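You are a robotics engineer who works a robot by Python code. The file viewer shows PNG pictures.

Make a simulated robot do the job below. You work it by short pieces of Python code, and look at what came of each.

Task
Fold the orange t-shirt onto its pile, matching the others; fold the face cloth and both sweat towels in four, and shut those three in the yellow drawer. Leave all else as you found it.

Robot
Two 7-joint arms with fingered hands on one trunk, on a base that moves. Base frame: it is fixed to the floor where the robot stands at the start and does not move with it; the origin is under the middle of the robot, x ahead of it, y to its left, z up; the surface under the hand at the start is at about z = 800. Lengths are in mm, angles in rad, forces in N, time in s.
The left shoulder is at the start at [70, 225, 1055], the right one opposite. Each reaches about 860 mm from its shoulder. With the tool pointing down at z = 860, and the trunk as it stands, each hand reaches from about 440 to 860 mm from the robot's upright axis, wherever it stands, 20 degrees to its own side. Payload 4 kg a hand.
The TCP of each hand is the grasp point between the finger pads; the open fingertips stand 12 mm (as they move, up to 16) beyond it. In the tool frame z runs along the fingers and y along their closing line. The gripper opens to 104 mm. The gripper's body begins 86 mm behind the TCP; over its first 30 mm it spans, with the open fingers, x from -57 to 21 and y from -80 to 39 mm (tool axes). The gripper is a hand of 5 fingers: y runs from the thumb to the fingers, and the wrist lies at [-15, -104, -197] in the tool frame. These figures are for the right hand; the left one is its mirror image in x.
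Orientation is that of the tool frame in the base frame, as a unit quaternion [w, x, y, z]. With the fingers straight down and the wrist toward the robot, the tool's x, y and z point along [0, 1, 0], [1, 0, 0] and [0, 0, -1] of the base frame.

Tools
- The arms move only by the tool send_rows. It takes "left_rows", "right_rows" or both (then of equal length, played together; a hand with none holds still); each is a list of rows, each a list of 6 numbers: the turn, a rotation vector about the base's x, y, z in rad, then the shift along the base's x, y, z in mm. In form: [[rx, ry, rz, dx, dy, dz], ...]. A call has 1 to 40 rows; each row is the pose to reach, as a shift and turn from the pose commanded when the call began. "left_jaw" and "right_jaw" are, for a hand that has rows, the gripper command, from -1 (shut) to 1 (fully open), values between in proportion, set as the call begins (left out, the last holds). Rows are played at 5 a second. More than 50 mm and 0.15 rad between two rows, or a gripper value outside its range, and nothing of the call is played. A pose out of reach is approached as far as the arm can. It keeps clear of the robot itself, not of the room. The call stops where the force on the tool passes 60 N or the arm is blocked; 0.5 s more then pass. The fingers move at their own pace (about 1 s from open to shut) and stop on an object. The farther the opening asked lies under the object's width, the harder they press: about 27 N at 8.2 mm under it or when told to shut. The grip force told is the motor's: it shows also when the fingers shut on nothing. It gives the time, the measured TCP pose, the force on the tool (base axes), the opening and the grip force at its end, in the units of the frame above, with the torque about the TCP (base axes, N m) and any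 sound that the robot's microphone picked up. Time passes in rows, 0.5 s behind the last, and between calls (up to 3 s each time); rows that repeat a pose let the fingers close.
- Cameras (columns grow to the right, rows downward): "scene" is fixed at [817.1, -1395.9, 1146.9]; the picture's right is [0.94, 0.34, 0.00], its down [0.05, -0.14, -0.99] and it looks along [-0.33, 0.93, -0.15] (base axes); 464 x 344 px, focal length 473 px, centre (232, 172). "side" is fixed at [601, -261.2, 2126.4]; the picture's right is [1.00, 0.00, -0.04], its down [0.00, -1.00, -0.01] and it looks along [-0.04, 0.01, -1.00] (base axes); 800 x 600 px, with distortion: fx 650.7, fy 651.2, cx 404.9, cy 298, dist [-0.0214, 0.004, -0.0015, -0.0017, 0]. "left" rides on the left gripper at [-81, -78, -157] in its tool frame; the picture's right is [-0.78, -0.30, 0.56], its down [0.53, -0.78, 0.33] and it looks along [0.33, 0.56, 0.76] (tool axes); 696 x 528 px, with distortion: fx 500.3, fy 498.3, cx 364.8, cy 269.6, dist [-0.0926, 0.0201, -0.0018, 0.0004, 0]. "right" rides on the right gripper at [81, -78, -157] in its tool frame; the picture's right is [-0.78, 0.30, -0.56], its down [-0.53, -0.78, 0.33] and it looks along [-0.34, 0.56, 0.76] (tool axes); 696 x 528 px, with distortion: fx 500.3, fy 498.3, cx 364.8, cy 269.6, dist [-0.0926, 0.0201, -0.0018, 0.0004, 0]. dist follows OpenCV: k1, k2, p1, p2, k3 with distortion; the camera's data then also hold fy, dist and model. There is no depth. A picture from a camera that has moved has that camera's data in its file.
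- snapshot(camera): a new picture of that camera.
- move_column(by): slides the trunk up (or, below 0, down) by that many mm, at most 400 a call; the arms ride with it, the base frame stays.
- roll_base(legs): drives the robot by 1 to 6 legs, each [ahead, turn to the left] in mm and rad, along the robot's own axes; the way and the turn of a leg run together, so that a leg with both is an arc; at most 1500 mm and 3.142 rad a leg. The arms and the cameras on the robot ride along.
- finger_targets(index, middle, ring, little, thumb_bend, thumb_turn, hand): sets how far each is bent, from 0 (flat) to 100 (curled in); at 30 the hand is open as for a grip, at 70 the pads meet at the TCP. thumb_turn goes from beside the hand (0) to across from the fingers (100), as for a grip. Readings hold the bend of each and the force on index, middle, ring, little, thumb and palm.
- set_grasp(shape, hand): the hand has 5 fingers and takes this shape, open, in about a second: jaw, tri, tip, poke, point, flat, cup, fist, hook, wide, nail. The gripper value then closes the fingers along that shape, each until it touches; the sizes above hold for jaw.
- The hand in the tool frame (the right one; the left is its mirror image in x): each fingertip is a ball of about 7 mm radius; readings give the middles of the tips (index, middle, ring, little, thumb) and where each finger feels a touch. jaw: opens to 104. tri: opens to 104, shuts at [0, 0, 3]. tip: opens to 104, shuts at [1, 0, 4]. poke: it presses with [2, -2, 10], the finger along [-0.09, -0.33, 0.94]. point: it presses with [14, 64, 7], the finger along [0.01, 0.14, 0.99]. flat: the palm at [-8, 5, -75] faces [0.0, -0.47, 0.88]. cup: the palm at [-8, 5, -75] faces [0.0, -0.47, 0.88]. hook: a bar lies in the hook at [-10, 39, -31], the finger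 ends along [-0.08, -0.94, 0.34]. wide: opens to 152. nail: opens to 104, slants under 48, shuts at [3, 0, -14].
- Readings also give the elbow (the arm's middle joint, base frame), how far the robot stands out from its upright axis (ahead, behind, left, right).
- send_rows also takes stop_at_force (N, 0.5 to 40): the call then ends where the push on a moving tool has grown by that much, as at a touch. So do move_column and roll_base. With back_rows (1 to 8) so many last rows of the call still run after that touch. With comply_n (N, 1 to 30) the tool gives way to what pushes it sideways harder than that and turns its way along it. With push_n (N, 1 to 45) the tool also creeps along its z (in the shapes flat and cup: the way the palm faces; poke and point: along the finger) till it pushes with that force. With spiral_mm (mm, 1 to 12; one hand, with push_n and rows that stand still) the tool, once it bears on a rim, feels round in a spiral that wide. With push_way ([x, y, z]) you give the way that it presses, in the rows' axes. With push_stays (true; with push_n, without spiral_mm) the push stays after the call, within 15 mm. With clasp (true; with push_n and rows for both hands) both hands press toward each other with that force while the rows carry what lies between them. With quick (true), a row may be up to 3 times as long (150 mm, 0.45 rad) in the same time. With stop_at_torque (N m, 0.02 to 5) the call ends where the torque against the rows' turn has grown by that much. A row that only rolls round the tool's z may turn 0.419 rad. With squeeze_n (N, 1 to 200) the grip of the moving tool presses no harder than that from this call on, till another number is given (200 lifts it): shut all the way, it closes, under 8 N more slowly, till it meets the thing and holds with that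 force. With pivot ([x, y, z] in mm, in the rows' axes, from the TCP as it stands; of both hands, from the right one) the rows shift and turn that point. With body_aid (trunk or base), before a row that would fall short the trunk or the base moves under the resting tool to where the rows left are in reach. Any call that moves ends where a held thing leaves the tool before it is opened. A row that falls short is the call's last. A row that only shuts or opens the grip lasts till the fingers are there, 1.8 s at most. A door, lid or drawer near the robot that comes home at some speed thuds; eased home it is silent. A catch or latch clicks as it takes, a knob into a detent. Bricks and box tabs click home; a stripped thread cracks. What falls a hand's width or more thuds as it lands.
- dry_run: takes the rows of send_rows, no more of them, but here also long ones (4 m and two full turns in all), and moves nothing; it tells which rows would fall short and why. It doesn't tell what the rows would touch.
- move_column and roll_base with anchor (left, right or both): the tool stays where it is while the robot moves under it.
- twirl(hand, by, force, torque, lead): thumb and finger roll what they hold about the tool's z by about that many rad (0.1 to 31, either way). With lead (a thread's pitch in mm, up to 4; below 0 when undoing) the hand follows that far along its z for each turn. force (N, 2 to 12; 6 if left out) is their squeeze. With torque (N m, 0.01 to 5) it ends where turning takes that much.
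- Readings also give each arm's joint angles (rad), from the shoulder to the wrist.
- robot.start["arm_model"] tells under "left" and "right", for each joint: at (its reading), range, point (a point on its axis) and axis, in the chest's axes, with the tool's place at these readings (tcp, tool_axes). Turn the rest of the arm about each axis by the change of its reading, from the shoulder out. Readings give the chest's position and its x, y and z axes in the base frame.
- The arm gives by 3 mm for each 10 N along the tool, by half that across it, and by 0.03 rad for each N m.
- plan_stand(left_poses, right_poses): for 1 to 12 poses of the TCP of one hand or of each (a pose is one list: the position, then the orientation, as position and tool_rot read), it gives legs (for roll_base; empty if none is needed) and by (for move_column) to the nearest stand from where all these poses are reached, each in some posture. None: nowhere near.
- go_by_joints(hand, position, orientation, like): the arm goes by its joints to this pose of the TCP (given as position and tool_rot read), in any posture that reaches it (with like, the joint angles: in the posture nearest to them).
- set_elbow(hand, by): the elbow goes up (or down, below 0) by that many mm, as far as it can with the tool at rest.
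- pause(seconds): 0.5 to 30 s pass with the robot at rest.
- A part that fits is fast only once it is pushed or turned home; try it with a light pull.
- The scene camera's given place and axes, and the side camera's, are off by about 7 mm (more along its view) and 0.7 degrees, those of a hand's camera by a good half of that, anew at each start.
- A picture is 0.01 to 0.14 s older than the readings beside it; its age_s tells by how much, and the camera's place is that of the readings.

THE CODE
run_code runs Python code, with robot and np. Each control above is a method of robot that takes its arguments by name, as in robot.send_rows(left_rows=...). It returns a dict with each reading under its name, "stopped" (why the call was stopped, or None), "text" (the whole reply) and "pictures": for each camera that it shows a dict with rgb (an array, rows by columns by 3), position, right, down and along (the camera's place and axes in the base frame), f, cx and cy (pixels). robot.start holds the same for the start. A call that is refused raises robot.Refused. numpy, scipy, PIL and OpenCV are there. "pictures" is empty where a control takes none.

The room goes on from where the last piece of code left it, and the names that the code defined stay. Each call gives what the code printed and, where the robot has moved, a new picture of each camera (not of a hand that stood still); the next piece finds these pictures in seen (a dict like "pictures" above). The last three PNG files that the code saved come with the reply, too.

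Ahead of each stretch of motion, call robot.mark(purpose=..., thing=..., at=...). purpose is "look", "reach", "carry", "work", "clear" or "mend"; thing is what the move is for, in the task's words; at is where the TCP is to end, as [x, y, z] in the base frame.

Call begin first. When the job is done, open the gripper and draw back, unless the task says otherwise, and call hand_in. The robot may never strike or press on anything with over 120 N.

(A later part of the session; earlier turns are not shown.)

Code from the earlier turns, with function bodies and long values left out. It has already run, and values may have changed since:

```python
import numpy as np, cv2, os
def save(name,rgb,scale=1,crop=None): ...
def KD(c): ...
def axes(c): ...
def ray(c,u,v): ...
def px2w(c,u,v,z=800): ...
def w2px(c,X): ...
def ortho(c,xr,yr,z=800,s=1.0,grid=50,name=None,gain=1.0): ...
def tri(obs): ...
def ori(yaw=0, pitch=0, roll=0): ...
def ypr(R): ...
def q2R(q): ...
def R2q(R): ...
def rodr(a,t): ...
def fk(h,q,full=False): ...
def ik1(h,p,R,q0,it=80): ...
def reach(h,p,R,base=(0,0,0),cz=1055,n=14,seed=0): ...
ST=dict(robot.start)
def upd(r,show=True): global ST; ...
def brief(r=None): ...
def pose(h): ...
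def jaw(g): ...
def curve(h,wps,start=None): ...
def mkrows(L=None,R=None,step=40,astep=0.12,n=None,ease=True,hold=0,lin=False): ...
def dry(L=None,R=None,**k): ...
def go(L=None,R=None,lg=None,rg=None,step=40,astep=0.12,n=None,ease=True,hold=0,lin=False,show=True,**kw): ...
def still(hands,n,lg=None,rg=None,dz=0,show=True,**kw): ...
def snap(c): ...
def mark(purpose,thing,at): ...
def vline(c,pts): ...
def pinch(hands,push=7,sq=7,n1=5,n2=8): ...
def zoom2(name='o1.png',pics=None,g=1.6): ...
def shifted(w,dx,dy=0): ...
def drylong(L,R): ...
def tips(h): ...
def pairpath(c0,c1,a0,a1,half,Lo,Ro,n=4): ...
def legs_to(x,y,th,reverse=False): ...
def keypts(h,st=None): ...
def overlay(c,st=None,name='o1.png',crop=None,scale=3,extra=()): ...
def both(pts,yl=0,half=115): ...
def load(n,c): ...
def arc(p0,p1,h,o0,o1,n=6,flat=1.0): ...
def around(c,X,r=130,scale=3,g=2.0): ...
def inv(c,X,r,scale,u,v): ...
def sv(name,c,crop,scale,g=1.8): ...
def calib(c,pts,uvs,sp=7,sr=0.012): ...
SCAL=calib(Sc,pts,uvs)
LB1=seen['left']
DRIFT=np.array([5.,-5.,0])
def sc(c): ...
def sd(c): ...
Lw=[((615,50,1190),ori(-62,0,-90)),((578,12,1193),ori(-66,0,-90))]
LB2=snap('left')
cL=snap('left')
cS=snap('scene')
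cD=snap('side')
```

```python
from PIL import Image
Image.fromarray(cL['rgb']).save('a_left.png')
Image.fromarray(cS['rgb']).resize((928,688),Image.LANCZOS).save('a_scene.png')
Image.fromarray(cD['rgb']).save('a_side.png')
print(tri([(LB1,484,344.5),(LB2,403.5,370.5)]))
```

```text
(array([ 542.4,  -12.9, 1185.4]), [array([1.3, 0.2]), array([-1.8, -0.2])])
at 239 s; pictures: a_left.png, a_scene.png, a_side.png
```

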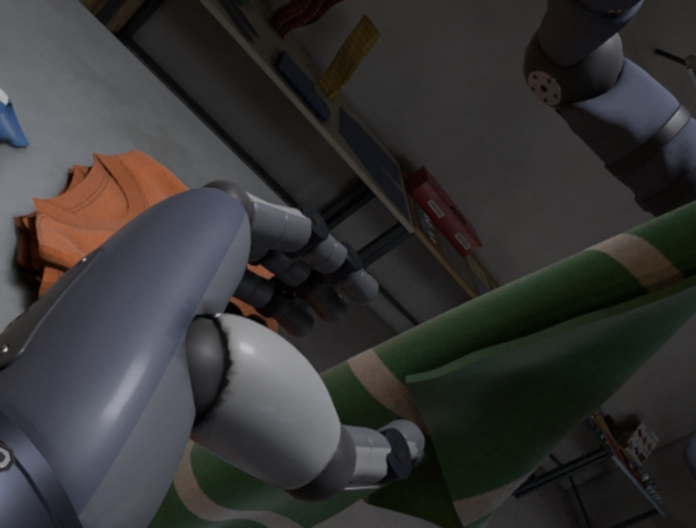

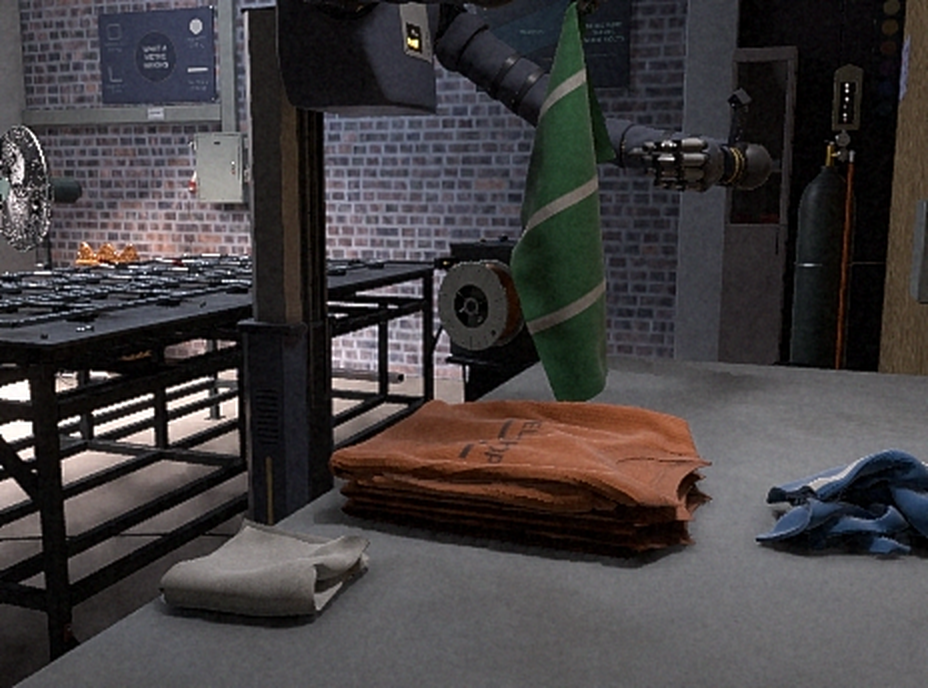

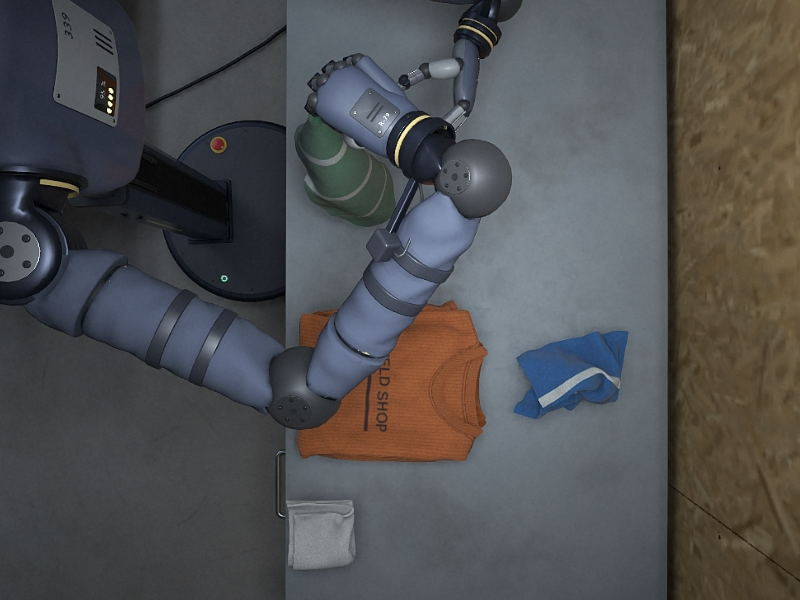

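```python
R=ori(-66,0,-90); print(np.round(R,2))
print(np.round(tips('left'),0))
p=np.array([526,-12,1193.]); cur=pose('left')[0]
print(np.round(tips('left')+p-cur,0))
tip=np.array([542.4,-12.9,1185.4]); print('tip in tool frame at target',np.round(R.T@(tip-p),1))
print(px2w(cL,405,376,1185))
print(tri([(LB1,484,344.5),(cL,405,376)]))
print(w2px(sc(cS),tip)*2)
```

```text
[[ 0.   0.4 -0.9]
 [ 0.  -0.9 -0.4]
 [-1.   0.  -0. ]]
[[ 589.  -20. 1198.]
 [ 589.  -20. 1182.]
 [ 593.  -20. 1166.]
 [ 605.  -15. 1150.]
 [ 562.   42. 1192.]]
[[ 536.  -44. 1199.]
 [ 536.  -44. 1182.]
 [ 540.  -44. 1166.]
 [ 552.  -39. 1150.]
 [ 509.   18. 1192.]]
tip in tool frame at target [  7.6   7.5 -14.6]
[ 539.6  -11.9 1185. ]
(array([ 546.4,   -5.7, 1187.6]), [array([1.9, 0.2]), array([-2.7, -0.2])])
[[614.9 154.3]]
at 239 s; pictures: none, as the robot has not moved
```

```python
mark('reach','green sweat towel',[525,-11,1193])
r=go(L=[(np.array([525,-11,1193.]),ori(-66,0,-90))],step=20)
LB3=snap('left'); Image.fromarray(LB3['rgb']).save('a_left.png')
overlay(LB3,name='o1.png',crop=(250,230,550,480),scale=3)
```

```text
t 240.8 stopped: None base [97.3, 18.8, 0.039] chest z 1441.5
  L [ 524.3  -10.7 1193.2] ypr [-66.5  -0.  -89.8] F [-1.5  1.8  0.6] gap 51.8 grip 0.0 ff [0.0, 0.0, 0.0, 0.1, 0.0, 0.1] elb [381.0, 290.0, 1202.0]
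  R [ 491.4  -41.1 1399.6] ypr [141.9 -30.1   0.1] F [-4.5  4.3  3.9] gap 0.0 grip 14.4 ff [0.0, 0.0, 0.0, 0.1, 0.0, 0.1] elb [463.0, -357.0, 1387.0]
  >> left joints allow a turn about the tool's z of: [0.698, -1.92]
at 241 s; pictures: scene, left, side, a_left.png, o1.png
```

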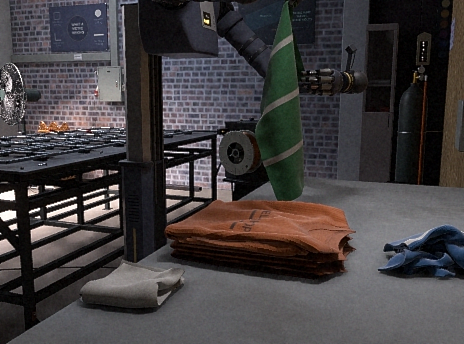

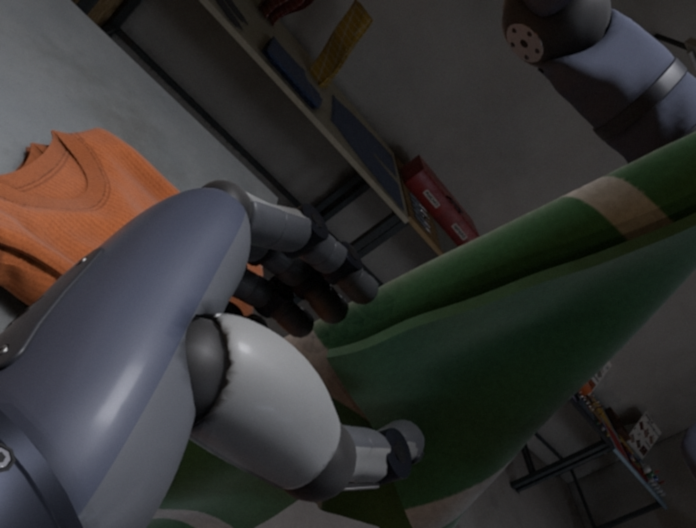

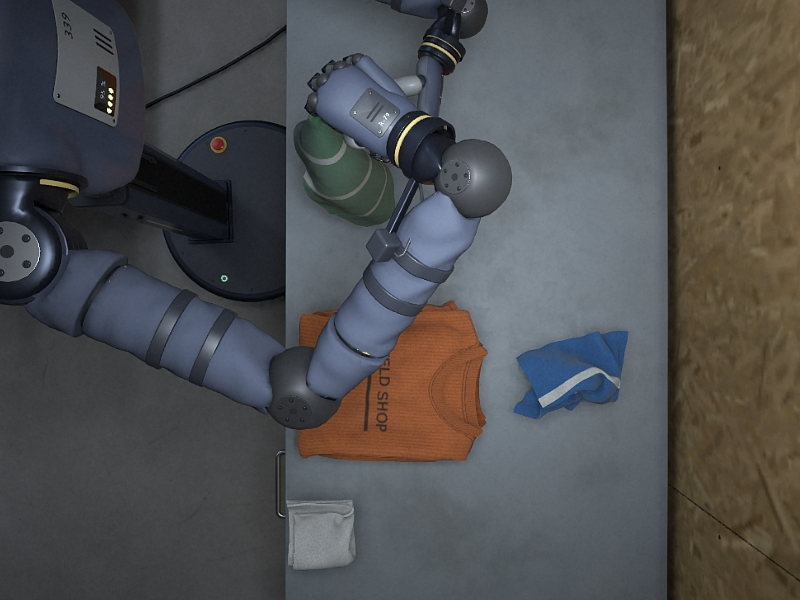

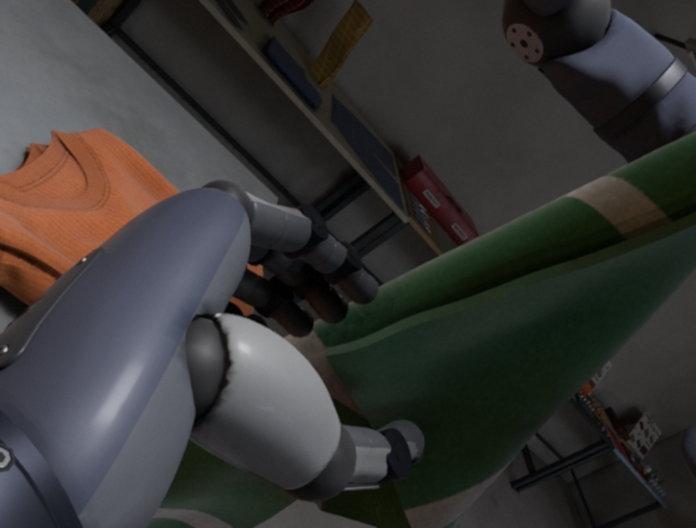

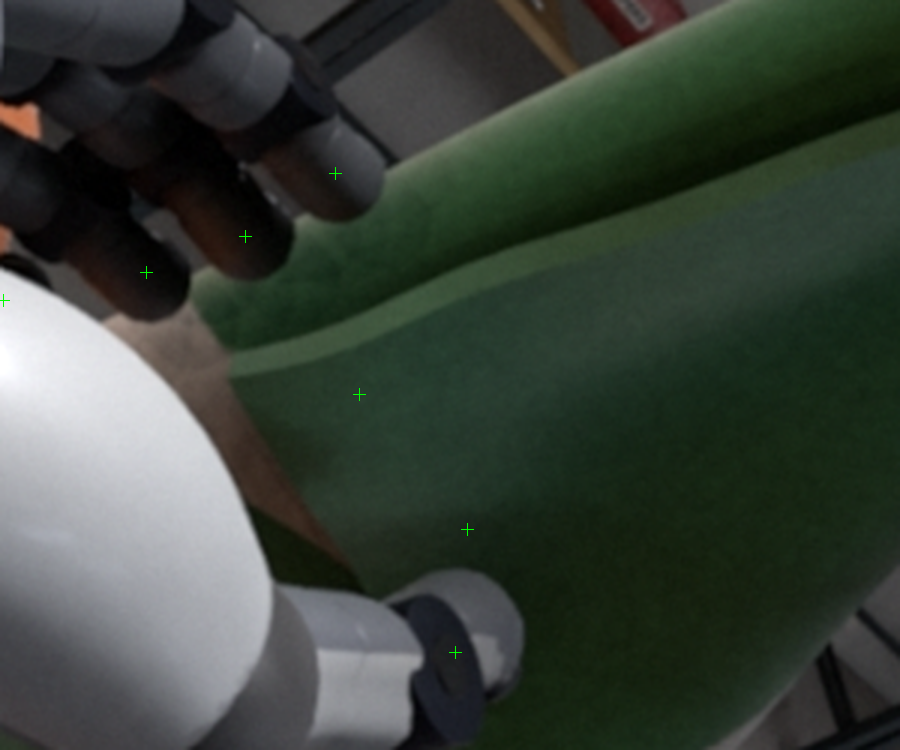

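```python
X,e=tri([(LB1,484,344.5),(cL,405,376),(LB3,326.5,355)]); print(X,e)
X,e=tri([(cL,405,376),(LB3,326.5,355)]); print(X,e)
p,R=pose('left'); print(np.round(R.T@(X-p),1))
r=still(['left'],6,lg=0,squeeze_n=12)
print(np.round(tips('left'),0))
LB4=snap('left'); overlay(LB4,name='o1.png',crop=(250,230,550,480),scale=3)
```

```text
[ 544.5   -6.  1187.2] [array([3. , 2.2]), array([-0.9,  1.9]), array([-4.3, -6. ])]
[ 537.4  -12.7 1183.2] [array([-0.5,  2.9]), array([ 0.7, -3.5])]
[ 10.    7.  -11.2]
t 243.9 stopped: None base [97.2, 18.8, 0.039] chest z 1441.5
  L [ 524.7  -11.1 1193.1] ypr [-66.5  -0.  -89.8] F [-1.8  0.9  0.8] gap 0.0 grip 11.6 ff [0.0, 0.1, 0.0, 0.0, 0.1, 0.1] elb [381.0, 290.0, 1202.0]
  R [ 491.7  -41.2 1399.5] ypr [141.9 -30.1   0.1] F [-4.8  4.7  3.3] gap 0.0 grip 14.1 ff [0.0, 0.1, 0.1, 0.0, 0.0, 0.0] elb [463.0, -357.0, 1388.0]
  >> left joints allow a turn about the tool's z of: [0.698, -1.92]
[[ 522.  -17. 1200.]
 [ 521.  -14. 1182.]
 [ 524.  -11. 1166.]
 [ 536.   -7. 1150.]
 [ 516.   -2. 1193.]]
at 244 s; pictures: scene, left, side, o1.png
```

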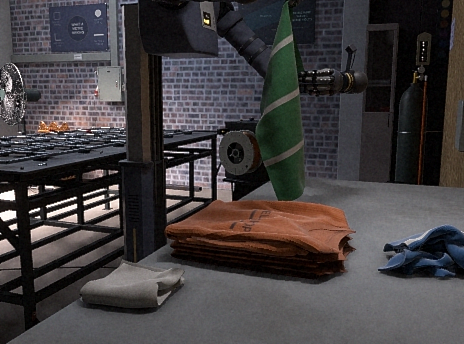

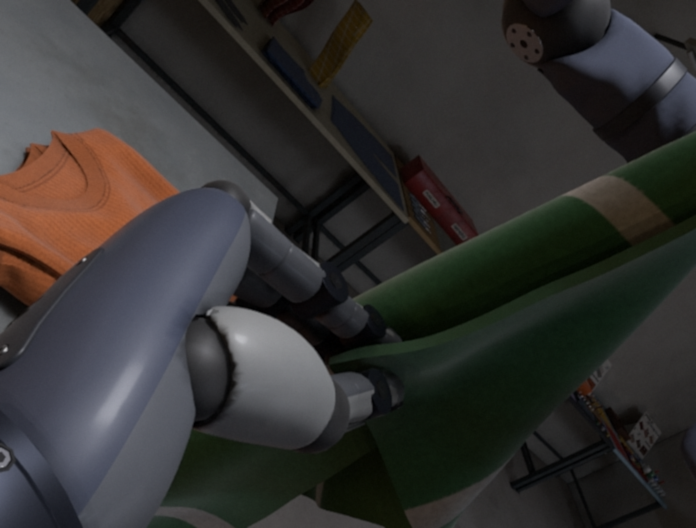

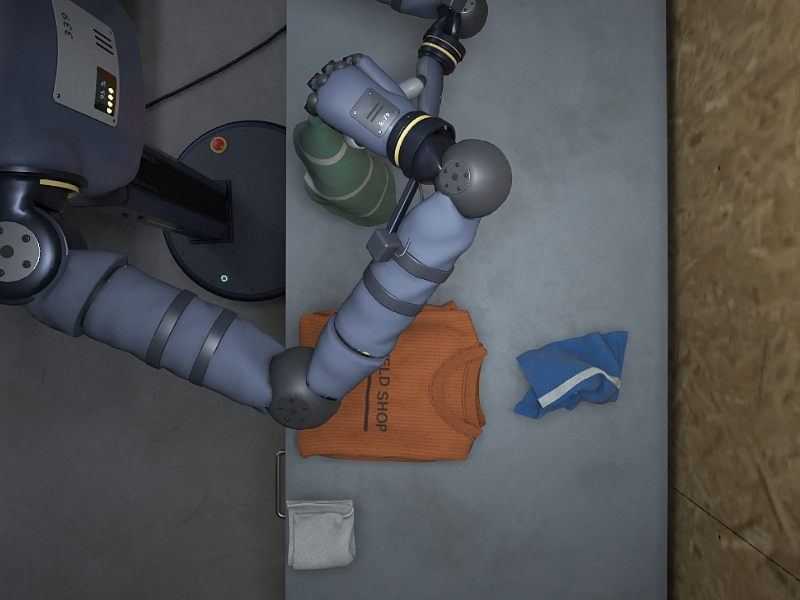

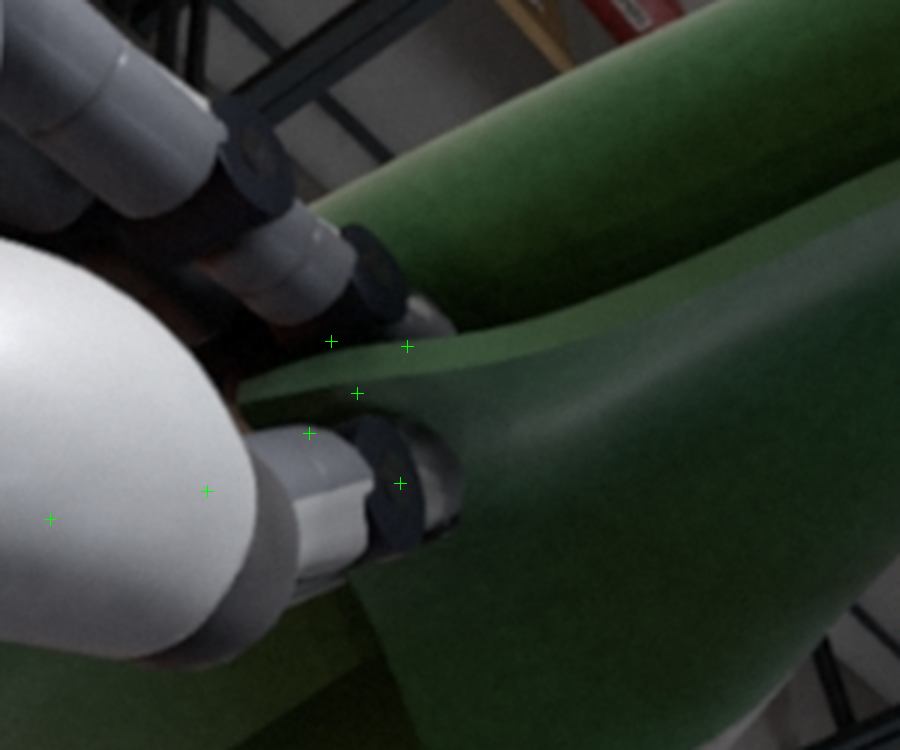

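```python
from scipy.spatial.transform import Rotation as Rot, Slerp
pL0,RL0=pose('left'); pR0,RR0=pose('right')
def unwind(xe=570,yc=150,ze=1340,pit=-40,half=107,n=8):
    Ls=[];Rs=[]
    sl=Slerp([0,1],Rot.from_matrix([RL0,ori(0,pit,0)]))
    d0=pL0-pR0; d1=np.array([0,2*half,0.])
    a0=d0/np.linalg.norm(d0); a1=d1/np.linalg.norm(d1); om=np.arccos(a0@a1)
    pRe=np.array([xe,yc-half,ze])
    for i in range(1,n+1):
        s=i/n
        d=(np.sin((1-s)*om)*a0+np.sin(s*om)*a1)/np.sin(om)
        ln=np.linalg.norm(d0)*(1-s)+2*half*s-10*np.sin(np.pi*s)
        pr=pR0+(pRe-pR0)*np.array([s,s,s**3])
        Rs.append((pr,ori(141.9*(1-s),-30+(pit+30)*s,0)))
        Ls.append((pr+d*ln,sl(s).as_matrix()))
    return Ls,Rs
for xe,pit in [(570,-40),(600,-40),(620,-50),(580,-25)]:
    Ls,Rs=unwind(xe=xe,pit=pit)
    d=dry(L=Ls,R=Rs); print(xe,pit,d['text'][:600]); print()
for l,r_ in zip(Ls,Rs): print(np.round(l[0]),np.round(ypr(l[1])),np.round(r_[0]),np.round(l[0]+l[1]@np.array([15,-104,-197])),np.round(r_[0]+r_[1]@np.array([-15,-104,-197])))
```

```text
dry 25 rows: left hand would fall short: row 22, 23, 24, 25 (row 22: joint 4 at its end (1 is at the shoulder); short by 7.0 mm and 0.07 rad; the last pose is in reach with the trunk moved by -150.0 mm; with body_aid the robot looks for a place from which the rows are in reach)
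left fingertips at the last pose, as now bent (base frame): [[576.0, 251.0, 1339.0], [574.0, 268.0, 1337.0], [570.0, 284.0, 1338.0], [563.0, 300.0, 1350.0], [563.0, 257.0, 1329.0]]
right fingertips at the last pose, as now bent (base frame): [[576.0, 51.0, 1339.0], [568.0, 33.0, 1336.0], [570.0, 17.0, 1340.0], [564.0, 2.0, 1350.0], [563.0, 48.0, 1332.0]]
570 -40 left hand would fall short: row 22, 23, 24, 25 (row 22: joint 4 at its end (1 is at the shoulder); short by 7.0 mm and 0.07 rad; the last pose is in reach with the trunk moved by -150.0 mm; with body_aid the robot looks for a place from which the rows are in reach)
left fingertips at the last pose, as now bent (base frame): [[576.0, 251.0, 1339.0], [574.0, 268.0, 1337.0], [570.0, 284.0, 1338.0], [563.0, 300.0, 1350.0], [563.0, 257.0, 1329.0]]
right fingertips at the last pose, as now bent (base frame): [[576.0, 51.0, 1339.0], [568.0, 33.0, 1336.0], [570.0, 17.0, 1340.0], [564.0, 2.0, 1350.0], 

dry 25 rows: every row is in reach
left fingertips at the last pose, as now bent (base frame): [[606.0, 251.0, 1339.0], [604.0, 268.0, 1337.0], [600.0, 284.0, 1338.0], [593.0, 300.0, 1350.0], [593.0, 257.0, 1329.0]]
right fingertips at the last pose, as now bent (base frame): [[606.0, 51.0, 1339.0], [598.0, 33.0, 1336.0], [600.0, 17.0, 1340.0], [594.0, 2.0, 1350.0], [593.0, 48.0, 1332.0]]
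600 -40 every row is in reach
left fingertips at the last pose, as now bent (base frame): [[606.0, 251.0, 1339.0], [604.0, 268.0, 1337.0], [600.0, 284.0, 1338.0], [593.0, 300.0, 1350.0], [593.0, 257.0, 1329.0]]
right fingertips at the last pose, as now bent (base frame): [[606.0, 51.0, 1339.0], [598.0, 33.0, 1336.0], [600.0, 17.0, 1340.0], [594.0, 2.0, 1350.0], [593.0, 48.0, 1332.0]]

dry 25 rows: every row is in reach
left fingertips at the last pose, as now bent (base frame): [[626.0, 251.0, 1340.0], [624.0, 268.0, 1337.0], [620.0, 284.0, 1338.0], [611.0, 300.0, 1348.0], [615.0, 257.0, 1328.0]]
right fingertips at the last pose, as now bent (base frame): [[626.0, 51.0, 1340.0], [619.0, 33.0, 1336.0], [620.0, 17.0, 1340.0], [612.0, 2.0, 1349.0], [615.0, 48.0, 1331.0]]
620 -50 every row is in reach
left fingertips at the last pose, as now bent (base frame): [[626.0, 251.0, 1340.0], [624.0, 268.0, 1337.0], [620.0, 284.0, 1338.0], [611.0, 300.0, 1348.0], [615.0, 257.0, 1328.0]]
right fingertips at the last pose, as now bent (base frame): [[626.0, 51.0, 1340.0], [619.0, 33.0, 1336.0], [620.0, 17.0, 1340.0], [612.0, 2.0, 1349.0], [615.0, 48.0, 1331.0]]

dry 25 rows: every row is in reach
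left fingertips at the last pose, as now bent (base frame): [[585.0, 251.0, 1337.0], [583.0, 268.0, 1336.0], [579.0, 284.0, 1338.0], [576.0, 300.0, 1351.0], [571.0, 257.0, 1331.0]]
right fingertips at the last pose, as now bent (base frame): [[585.0, 51.0, 1337.0], [577.0, 33.0, 1336.0], [580.0, 17.0, 1340.0], [576.0, 2.0, 1352.0], [571.0, 48.0, 1334.0]]
580 -25 every row is in reach
left fingertips at the last pose, as now bent (base frame): [[585.0, 251.0, 1337.0], [583.0, 268.0, 1336.0], [579.0, 284.0, 1338.0], [576.0, 300.0, 1351.0], [571.0, 257.0, 1331.0]]
right fingertips at the last pose, as now bent (base frame): [[585.0, 51.0, 1337.0], [577.0, 33.0, 1336.0], [580.0, 17.0, 1340.0], [576.0, 2.0, 1352.0], [571.0, 48.0, 1334.0]]

[ 534.   35. 1205.] [-57.   3. -78.] [ 503.  -31. 1399.] [ 643.  227. 1237.] [ 620. -177. 1520.]
[ 542.   78. 1221.] [-48.   5. -66.] [ 514.  -20. 1399.] [ 613.  276. 1296.] [ 581. -194. 1521.]
[ 550.  118. 1240.] [-38.   4. -54.] [ 525.  -10. 1396.] [ 576.  309. 1352.] [ 536. -195. 1521.]
[ 557.  154. 1261.] [-28.   1. -42.] [ 536.    1. 1392.] [ 536.  327. 1401.] [ 490. -177. 1519.]
[ 563.  187. 1282.] [-20.  -3. -30.] [ 547.   11. 1385.] [ 495.  330. 1439.] [ 450. -143. 1514.]
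[ 569.  215. 1303.] [-12.  -9. -20.] [ 558.   22. 1374.] [ 457.  321. 1465.] [ 420.  -95. 1505.]
[ 575.  239. 1323.] [ -5. -17. -10.] [ 569.   32. 1360.] [ 426.  301. 1477.] [ 403.  -36. 1492.]
[ 580.  257. 1340.] [  0. -25.  -0.] [ 580.   43. 1340.] [ 402.  272. 1475.] [ 402.   28. 1475.]
at 244 s; pictures: scene, side
```

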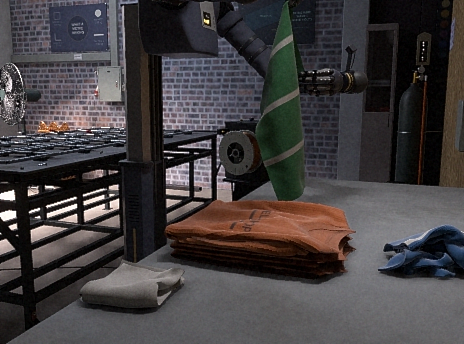

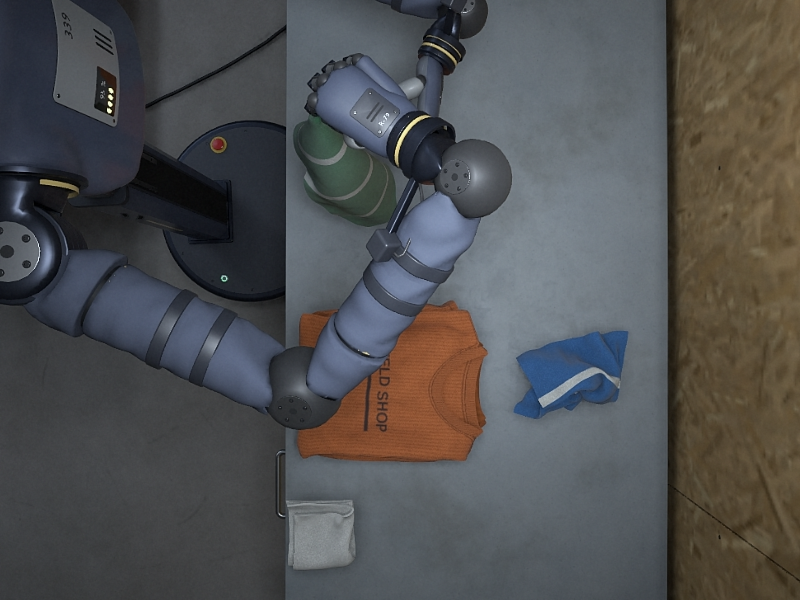

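```python
Ls,Rs=unwind(xe=580,pit=-25)
mark('work','green sweat towel',[580,150,1340])
r=go(L=Ls,R=Rs)
```

```text
t 249.5 stopped: None base [97.2, 18.8, 0.039] chest z 1440.6
  L [ 580.3  256.4 1340.2] ypr [  0.  -25.2  -0.2] F [ 2.6 -2.  -1.5] gap 0.0 grip 11.6 ff [0.1, 0.0, 0.1, 0.0, 0.1, 0.0] elb [290.0, 526.0, 1334.0]
  R [ 579.4   42.9 1339.8] ypr [  0.1 -25.1  -0.1] F [-0.1  2.4 -0.9] gap 0.0 grip 13.6 ff [0.0, 0.0, 0.0, 0.0, 0.0, 0.0] elb [498.0, -267.0, 1460.0]
  >> left joints allow a turn about the tool's z of: [4.189, -0.524] | right joints allow a turn about the tool's z of: [1.222, -4.712]
at 250 s; pictures: scene, right, left, side
```

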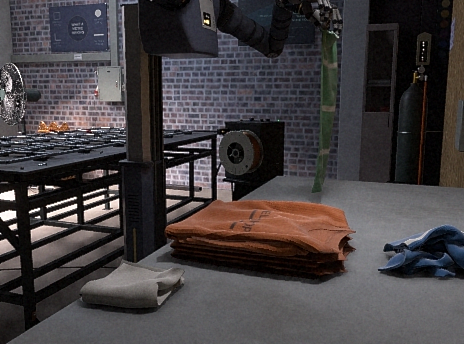

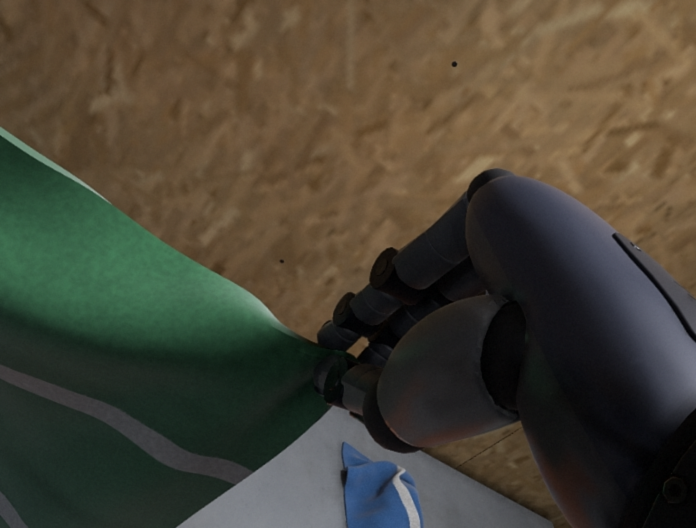

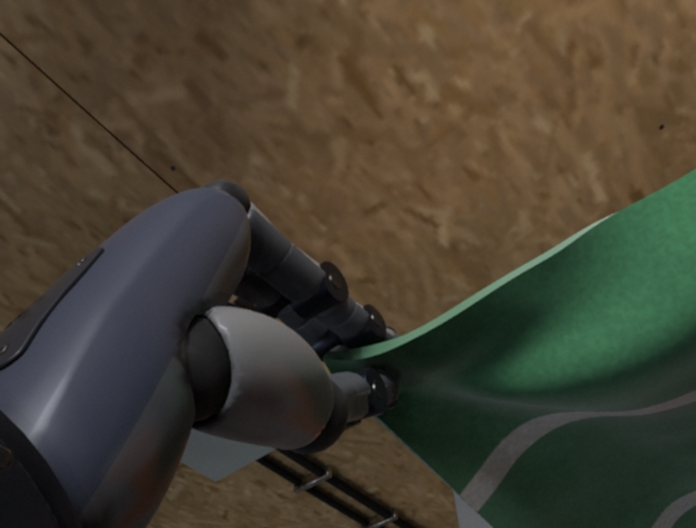

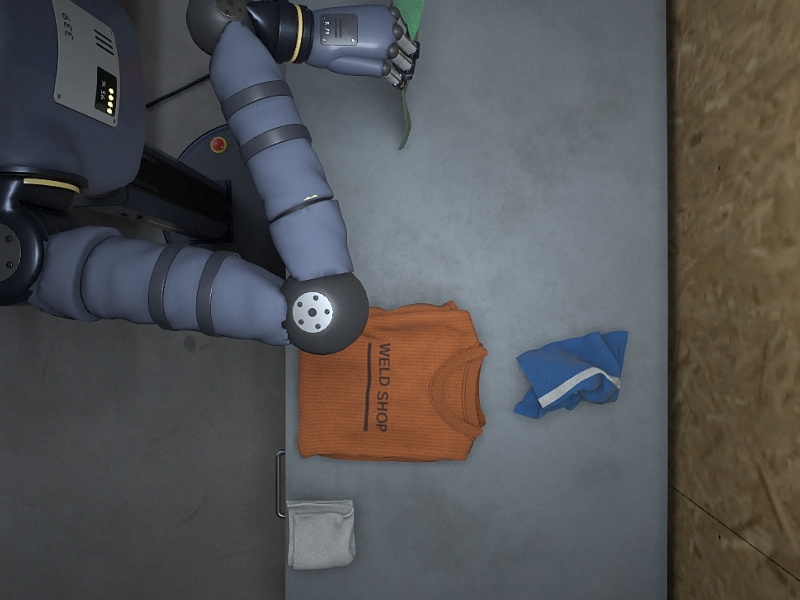

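```python
S=sc(seen['scene']); D=sd(seen['side'])
sv('o1.png',seen['scene'],(270,0,400,220),4); sv('o2.png',seen['side'],(340,0,480,170),5)
print(tri([(S,314,192),(D,400,149)]))
print(np.round(tips('left')),np.round(tips('right')))
```

```text
(array([556.6,  46.4, 834.7]), [array([-0.8, -0. ]), array([ 1.3, -0.2])])
[[ 587.  250. 1338.]
 [ 584.  267. 1335.]
 [ 580.  283. 1339.]
 [ 576.  300. 1352.]
 [ 572.  258. 1331.]] [[ 585.   51. 1338.]
 [ 581.   31. 1335.]
 [ 580.   15. 1339.]
 [ 575.    0. 1351.]
 [ 571.   45. 1333.]]
at 250 s; pictures: o1.png, o2.png
```

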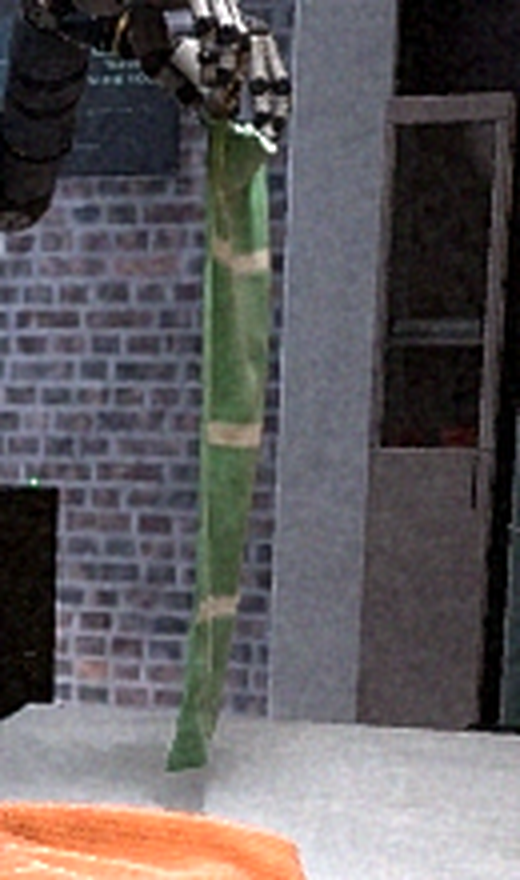

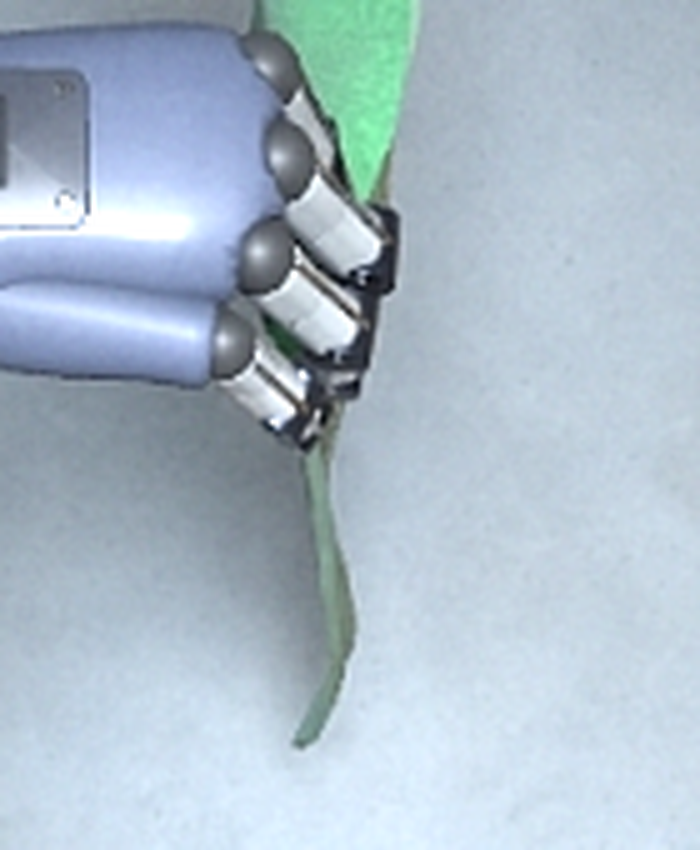

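```python
def pr(xz,pit,yl=261,yr=40):
    return [(np.array([x,yl,z]),ori(0,p,0)) for (x,z),p in zip(xz,pit)],[(np.array([x,yr,z]),ori(0,p,0)) for (x,z),p in zip(xz,pit)]
xz=[(600,1315),(635,1280),(700,1220),(790,1130),(845,1068),(868,1036)]
Ls,Rs=pr(xz,[-25]*6)
d=dry(L=Ls,R=Rs,step=25); print(d['text'][:300])
xz2=xz+[(815,1015),(740,985),(660,925),(600,860),(572,822)]
L2,R2=pr(xz2,[-25]*6+[-28,-32,-35,-35,-35])
d2=dry(L=L2,R=R2); print(d2['text'][:300])
if 'every row' in d['text'] and 'every row' in d2['text']:
    mark('work','green sweat towel',[868,150,1036])
    r=go(L=Ls,R=Rs,step=25)
```

```text
dry 21 rows: every row is in reach
left fingertips at the last pose, as now bent (base frame): [[873.0, 255.0, 1033.0], [872.0, 273.0, 1031.0], [867.0, 288.0, 1034.0], [863.0, 304.0, 1047.0], [859.0, 264.0, 1027.0]]
right fingertips at the last pose, as now bent (base frame): [[874.0, 48.0, 1033.0], [869.0, 30.0, 1032.0], [868.0, 14.0, 1036.0], [865.0, -1.0, 1048.0], [860.0, 43.0, 1029.0]]
every row is in reach
left fingertips at the last pose, as now bent (base frame): [[873.0, 255.0, 1033.0], [872.0, 273.0, 1031.0], [867.0, 288.0, 1034.0], [863.0, 304.0, 1047.0], [859.0, 264.0, 1027.0]]
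right fingertips at the last pose, as now bent (base frame): [[874.0, 48.0, 1033.0], [869.0, 30.0
dry 24 rows: every row is in reach
left fingertips at the last pose, as now bent (base frame): [[578.0, 255.0, 820.0], [576.0, 273.0, 818.0], [571.0, 288.0, 820.0], [565.0, 304.0, 832.0], [565.0, 264.0, 812.0]]
right fingertips at the last pose, as now bent (base frame): [[578.0, 48.0, 820.0], [574.0, 30.0, 818.0], [572.0, 14.0, 822.0], [567.0, -1.0, 833.0], [566.0, 43.0, 814.0]]
every row is in reach
left fingertips at the last pose, as now bent (base frame): [[578.0, 255.0, 820.0], [576.0, 273.0, 818.0], [571.0, 288.0, 820.0], [565.0, 304.0, 832.0], [565.0, 264.0, 812.0]]
right fingertips at the last pose, as now bent (base frame): [[578.0, 48.0, 820.0], [574.0, 30.0, 818.
t 256.0 stopped: None base [97.2, 18.8, 0.039] chest z 1440.9
  L [ 867.4  262.  1035.1] ypr [ -0.1 -25.    0.2] F [ 3.3 -1.1 -1.7] gap 0.0 grip 11.8 ff [0.1, 0.0, 0.0, 0.0, 0.1, 0.1] elb [396.0, 352.0, 1239.0]
  R [ 868.6   40.6 1035.7] ypr [  0.1 -24.6   0.2] F [ 1.5  1.5 -1.1] gap 0.0 grip 14.0 ff [0.1, 0.1, 0.0, 0.0, 0.0, 0.0] elb [469.0, -147.0, 1305.0]
  >> left joints allow a turn about the tool's z of: [0.175, -1.222] | right joints allow a turn about the tool's z of: [0.175, -0.873]
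at 256 s; pictures: scene, right, left, side
```

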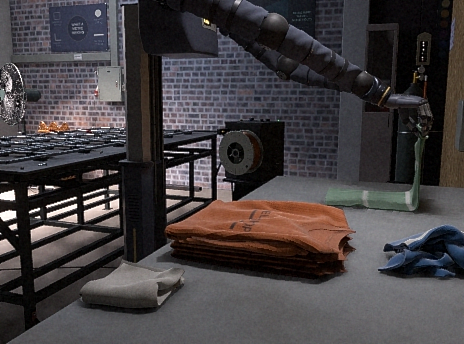

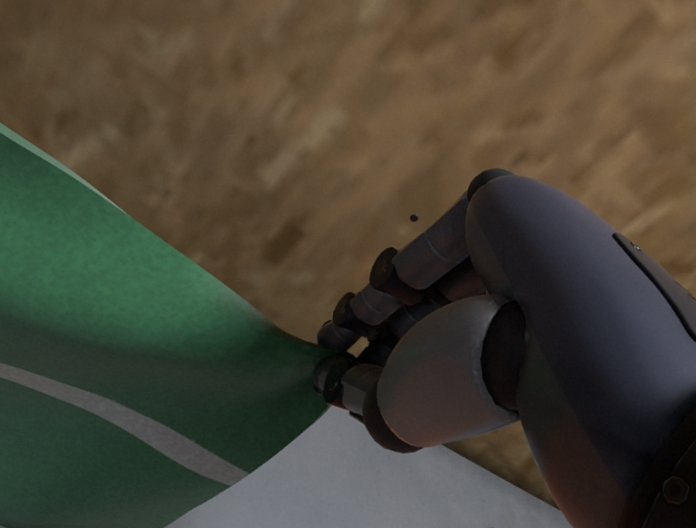

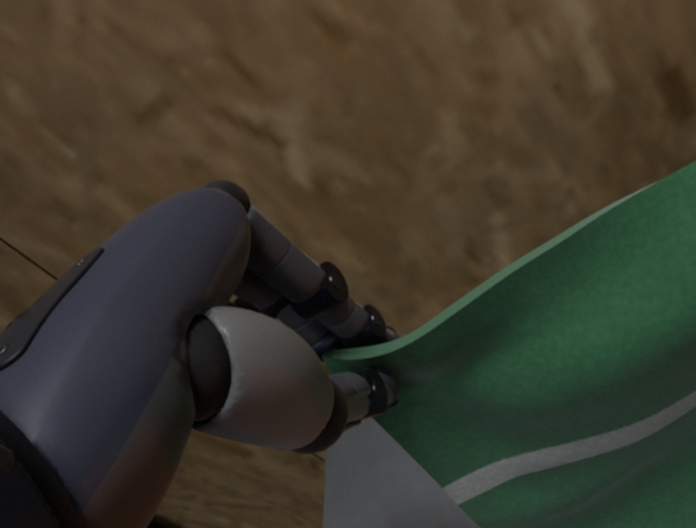

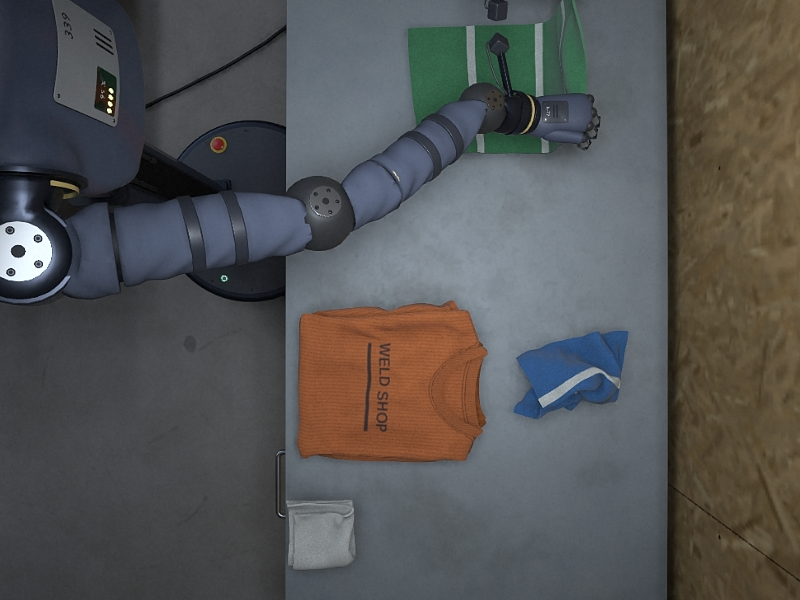

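```python
S=sc(seen['scene']); D=sd(seen['side'])
sv('o1.png',seen['side'],(380,0,620,180),4)
sv('o2.png',seen['scene'],(310,100,450,220),6)
for nm,(u,v) in dict(NL=(409,27),e1=(414,122),s1L=(470,25.5),s1R=(480,153),s2L=(538,24),s2R=(546,153)).items(): print(nm,np.round(px2w(D,u,v,804)))
print(np.round(px2w(S,325,204.5,803)),np.round(px2w(S,327,189,803)))
overlay(D,name='o3.png',crop=(520,60,640,180),scale=6)
```

```text
NL [571. 304. 804.]
e1 [581. 108. 804.]
s1L [696. 306. 804.]
s1R [716.  44. 804.]
s2L [834. 307. 804.]
s2R [849.  43. 804.]
[598.  23. 803.] [566. 263. 803.]
at 256 s; pictures: o1.png, o2.png, o3.png
```

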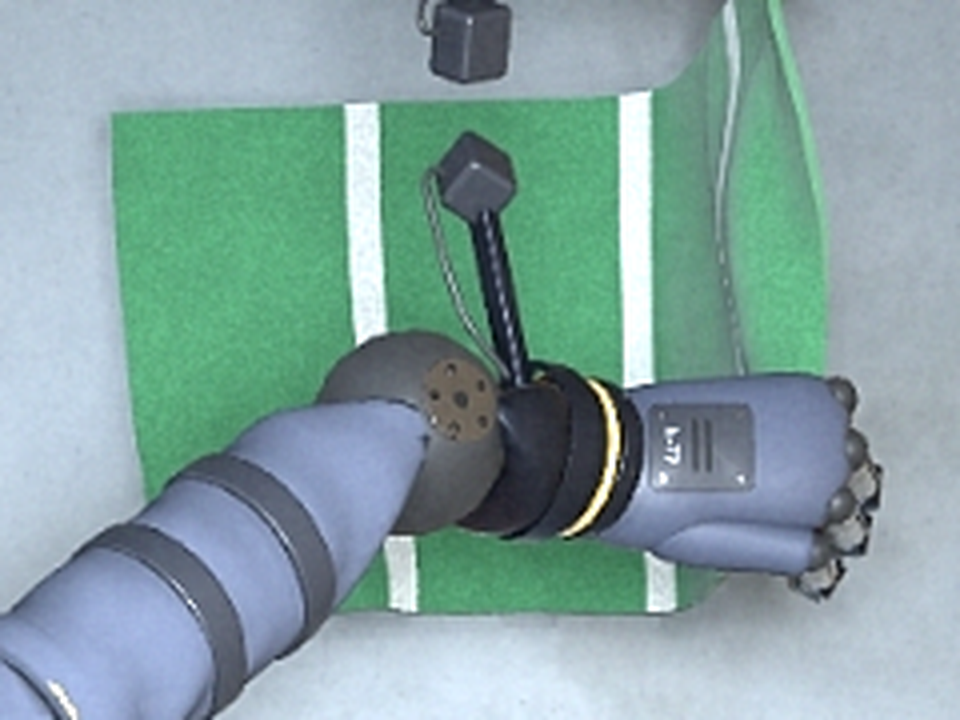

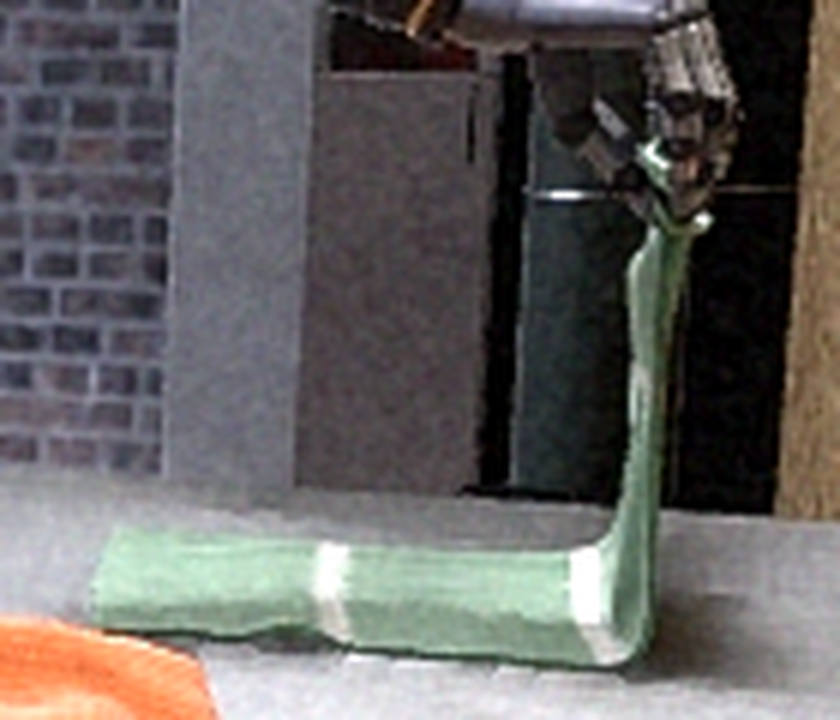

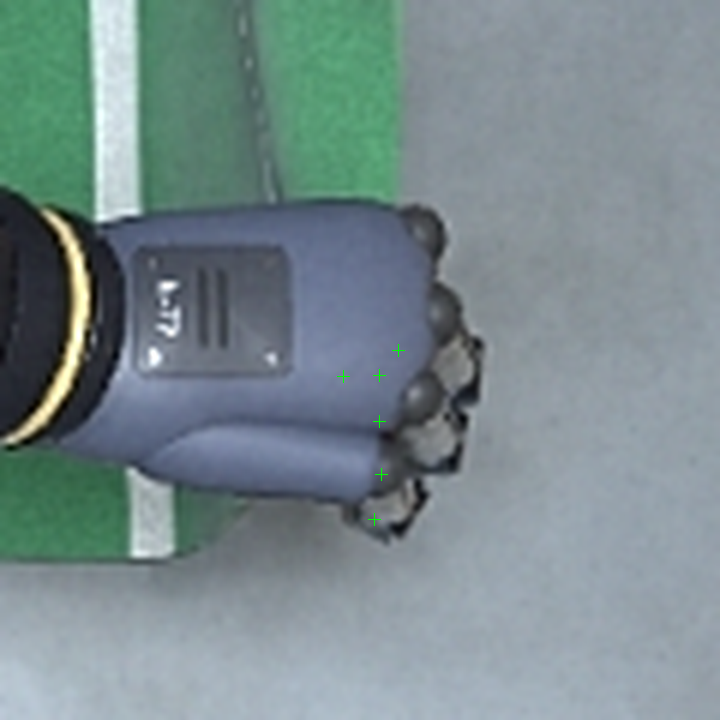

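```python
xz=[(815,1018),(745,988),(672,932),(622,872),(596,834)]
pit=[-28,-32,-35,-38,-40]
f=[0.35,0.7,1,1,1]
Ls=[(np.array([x-8*k,262+19*k,z]),ori(3*k,p,0)) for (x,z),p,k in zip(xz,pit,f)]
Rs=[(np.array([x+8*k,40.6+11*k,z]),ori(3*k,p,0)) for (x,z),p,k in zip(xz,pit,f)]
d=dry(L=Ls,R=Rs,step=25)
if 'every row' in d['text']:
    mark('work','green sweat towel',[596,166,834])
    r=go(L=Ls,R=Rs,step=25)
```

```text
dry 18 rows: every row is in reach
left fingertips at the last pose, as now bent (base frame): [[595.0, 275.0, 833.0], [593.0, 292.0, 831.0], [586.0, 307.0, 833.0], [579.0, 323.0, 844.0], [582.0, 282.0, 824.0]]
right fingertips at the last pose, as now bent (base frame): [[610.0, 59.0, 833.0], [606.0, 41.0, 831.0], [605.0, 25.0, 834.0], [599.0, 10.0, 845.0], [598.0, 53.0, 826.0]]
t 261.0 stopped: None base [97.2, 18.8, 0.039] chest z 1441.8
  L [588.  280.4 834.7] ypr [  2.8 -40.    0.3] F [ 6.2 -2.1 -2.1] gap 0.0 grip 11.7 ff [0.1, 0.1, 0.0, 0.0, 0.0, 0.0] elb [156.0, 196.0, 1115.0]
  R [603.8  51.1 834.6] ypr [  3.  -39.9  -0.3] F [ 1.6  3.2 -1.4] gap 0.0 grip 14.2 ff [0.0, 0.1, 0.0, 0.0, 0.0, 0.1] elb [335.0, -163.0, 1157.0]
  >> left joints allow a turn about the tool's z of: [5.061, 0.0] | right joints allow a turn about the tool's z of: [0.175, -2.094]
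at 261 s; pictures: scene, right, left, side
```

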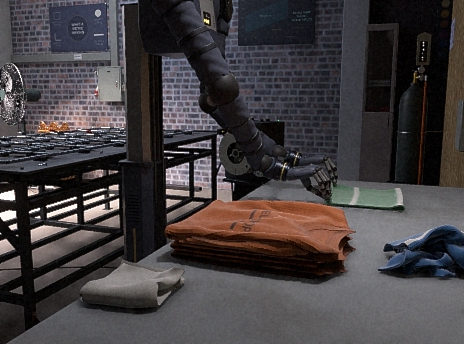

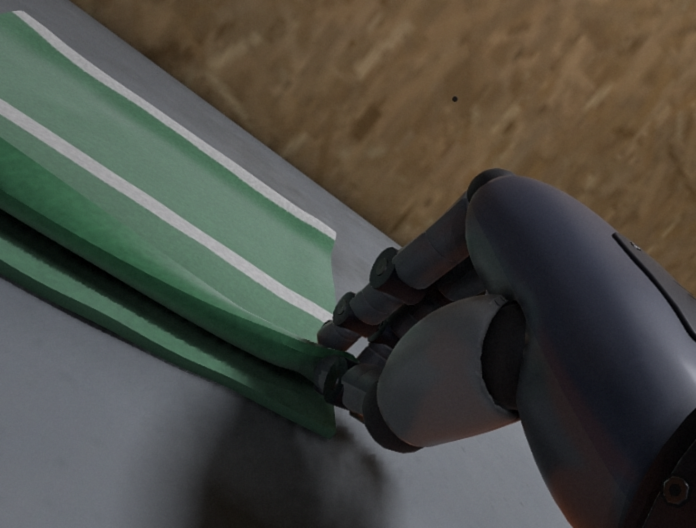

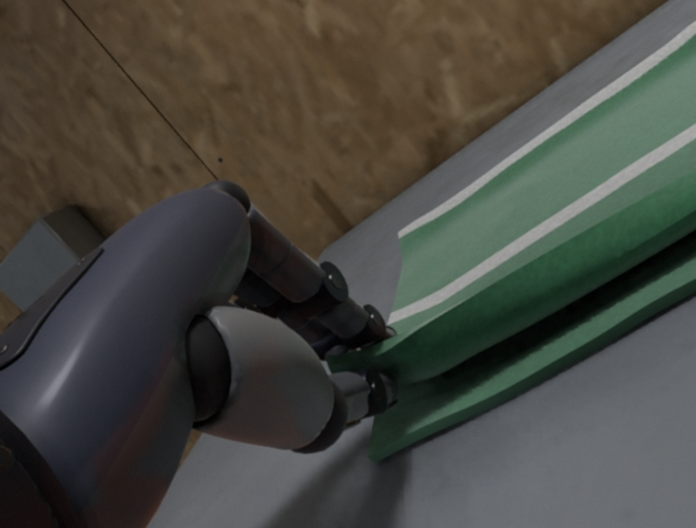

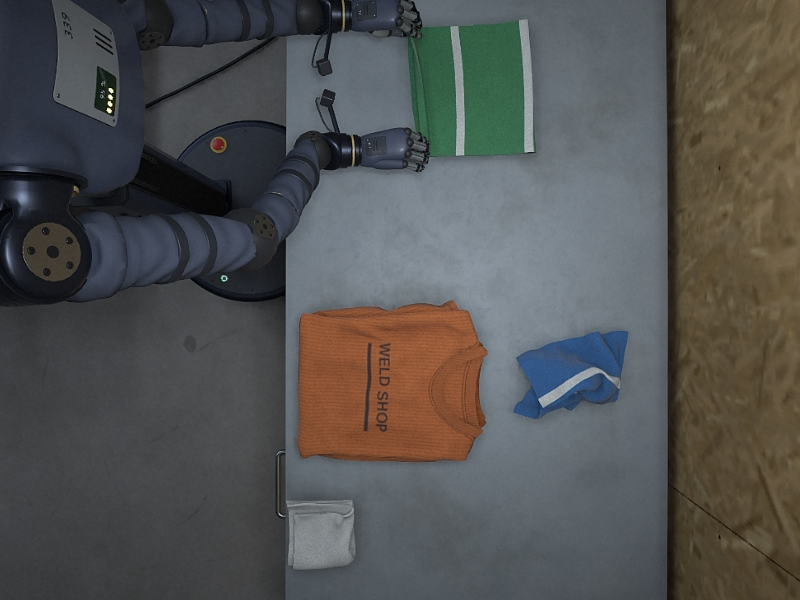

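```python
S=sc(seen['scene']); D=sd(seen['side']); cl=seen['left']; cr=seen['right']
sv('o1.png',seen['side'],(370,0,570,180),5)
sv('o2.png',seen['scene'],(290,140,420,220),7)
for nm,(u,v,z) in dict(sL=(454,27,813),sR=(460,155,813),mL=(523,20,820),mR=(529.5,153,820),aL=(528,20,812),aR=(534,152,812)).items(): print(nm,np.round(px2w(D,u,v,z)))
print('L corner',np.round(px2w(cl,378,463,800)),np.round(px2w(cl,371,455,805)),'R corner',np.round(px2w(cr,333,436,800)))
print('L edge',np.round(px2w(cl,690,298,800)),'R edge',np.round(px2w(cr,2,281,800)))
print('stripe Lcam',np.round(px2w(cl,393,317,812)),np.round(px2w(cl,690,134,812)),'Rcam',np.round(px2w(cr,328,316,812)),np.round(px2w(cr,2,107,812)))
print('mid Lcam',np.round(px2w(cl,399,235,820)),'Rcam',np.round(px2w(cr,334,236,820)),np.round(px2w(cr,18,12,820)))
overlay(cl,name='o3.png',crop=(280,280,500,500),scale=4)
```

```text
sL [663. 299. 813.]
sR [675.  38. 813.]
mL [801. 309. 820.]
mR [813.  40. 820.]
aL [813. 312. 812.]
aR [824.  44. 812.]
L corner [577. 303. 800.] [577. 302. 805.] R corner [604.  38. 800.]
L edge [583. 176. 800.] R edge [584. 167. 800.]
stripe Lcam [676. 301. 812.] [675. 131. 812.] Rcam [686.  47. 812.] [675. 230. 812.]
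mid Lcam [803. 308. 820.] Rcam [824.  42. 820.] [816. 312. 820.]
at 261 s; pictures: o1.png, o2.png, o3.png
```

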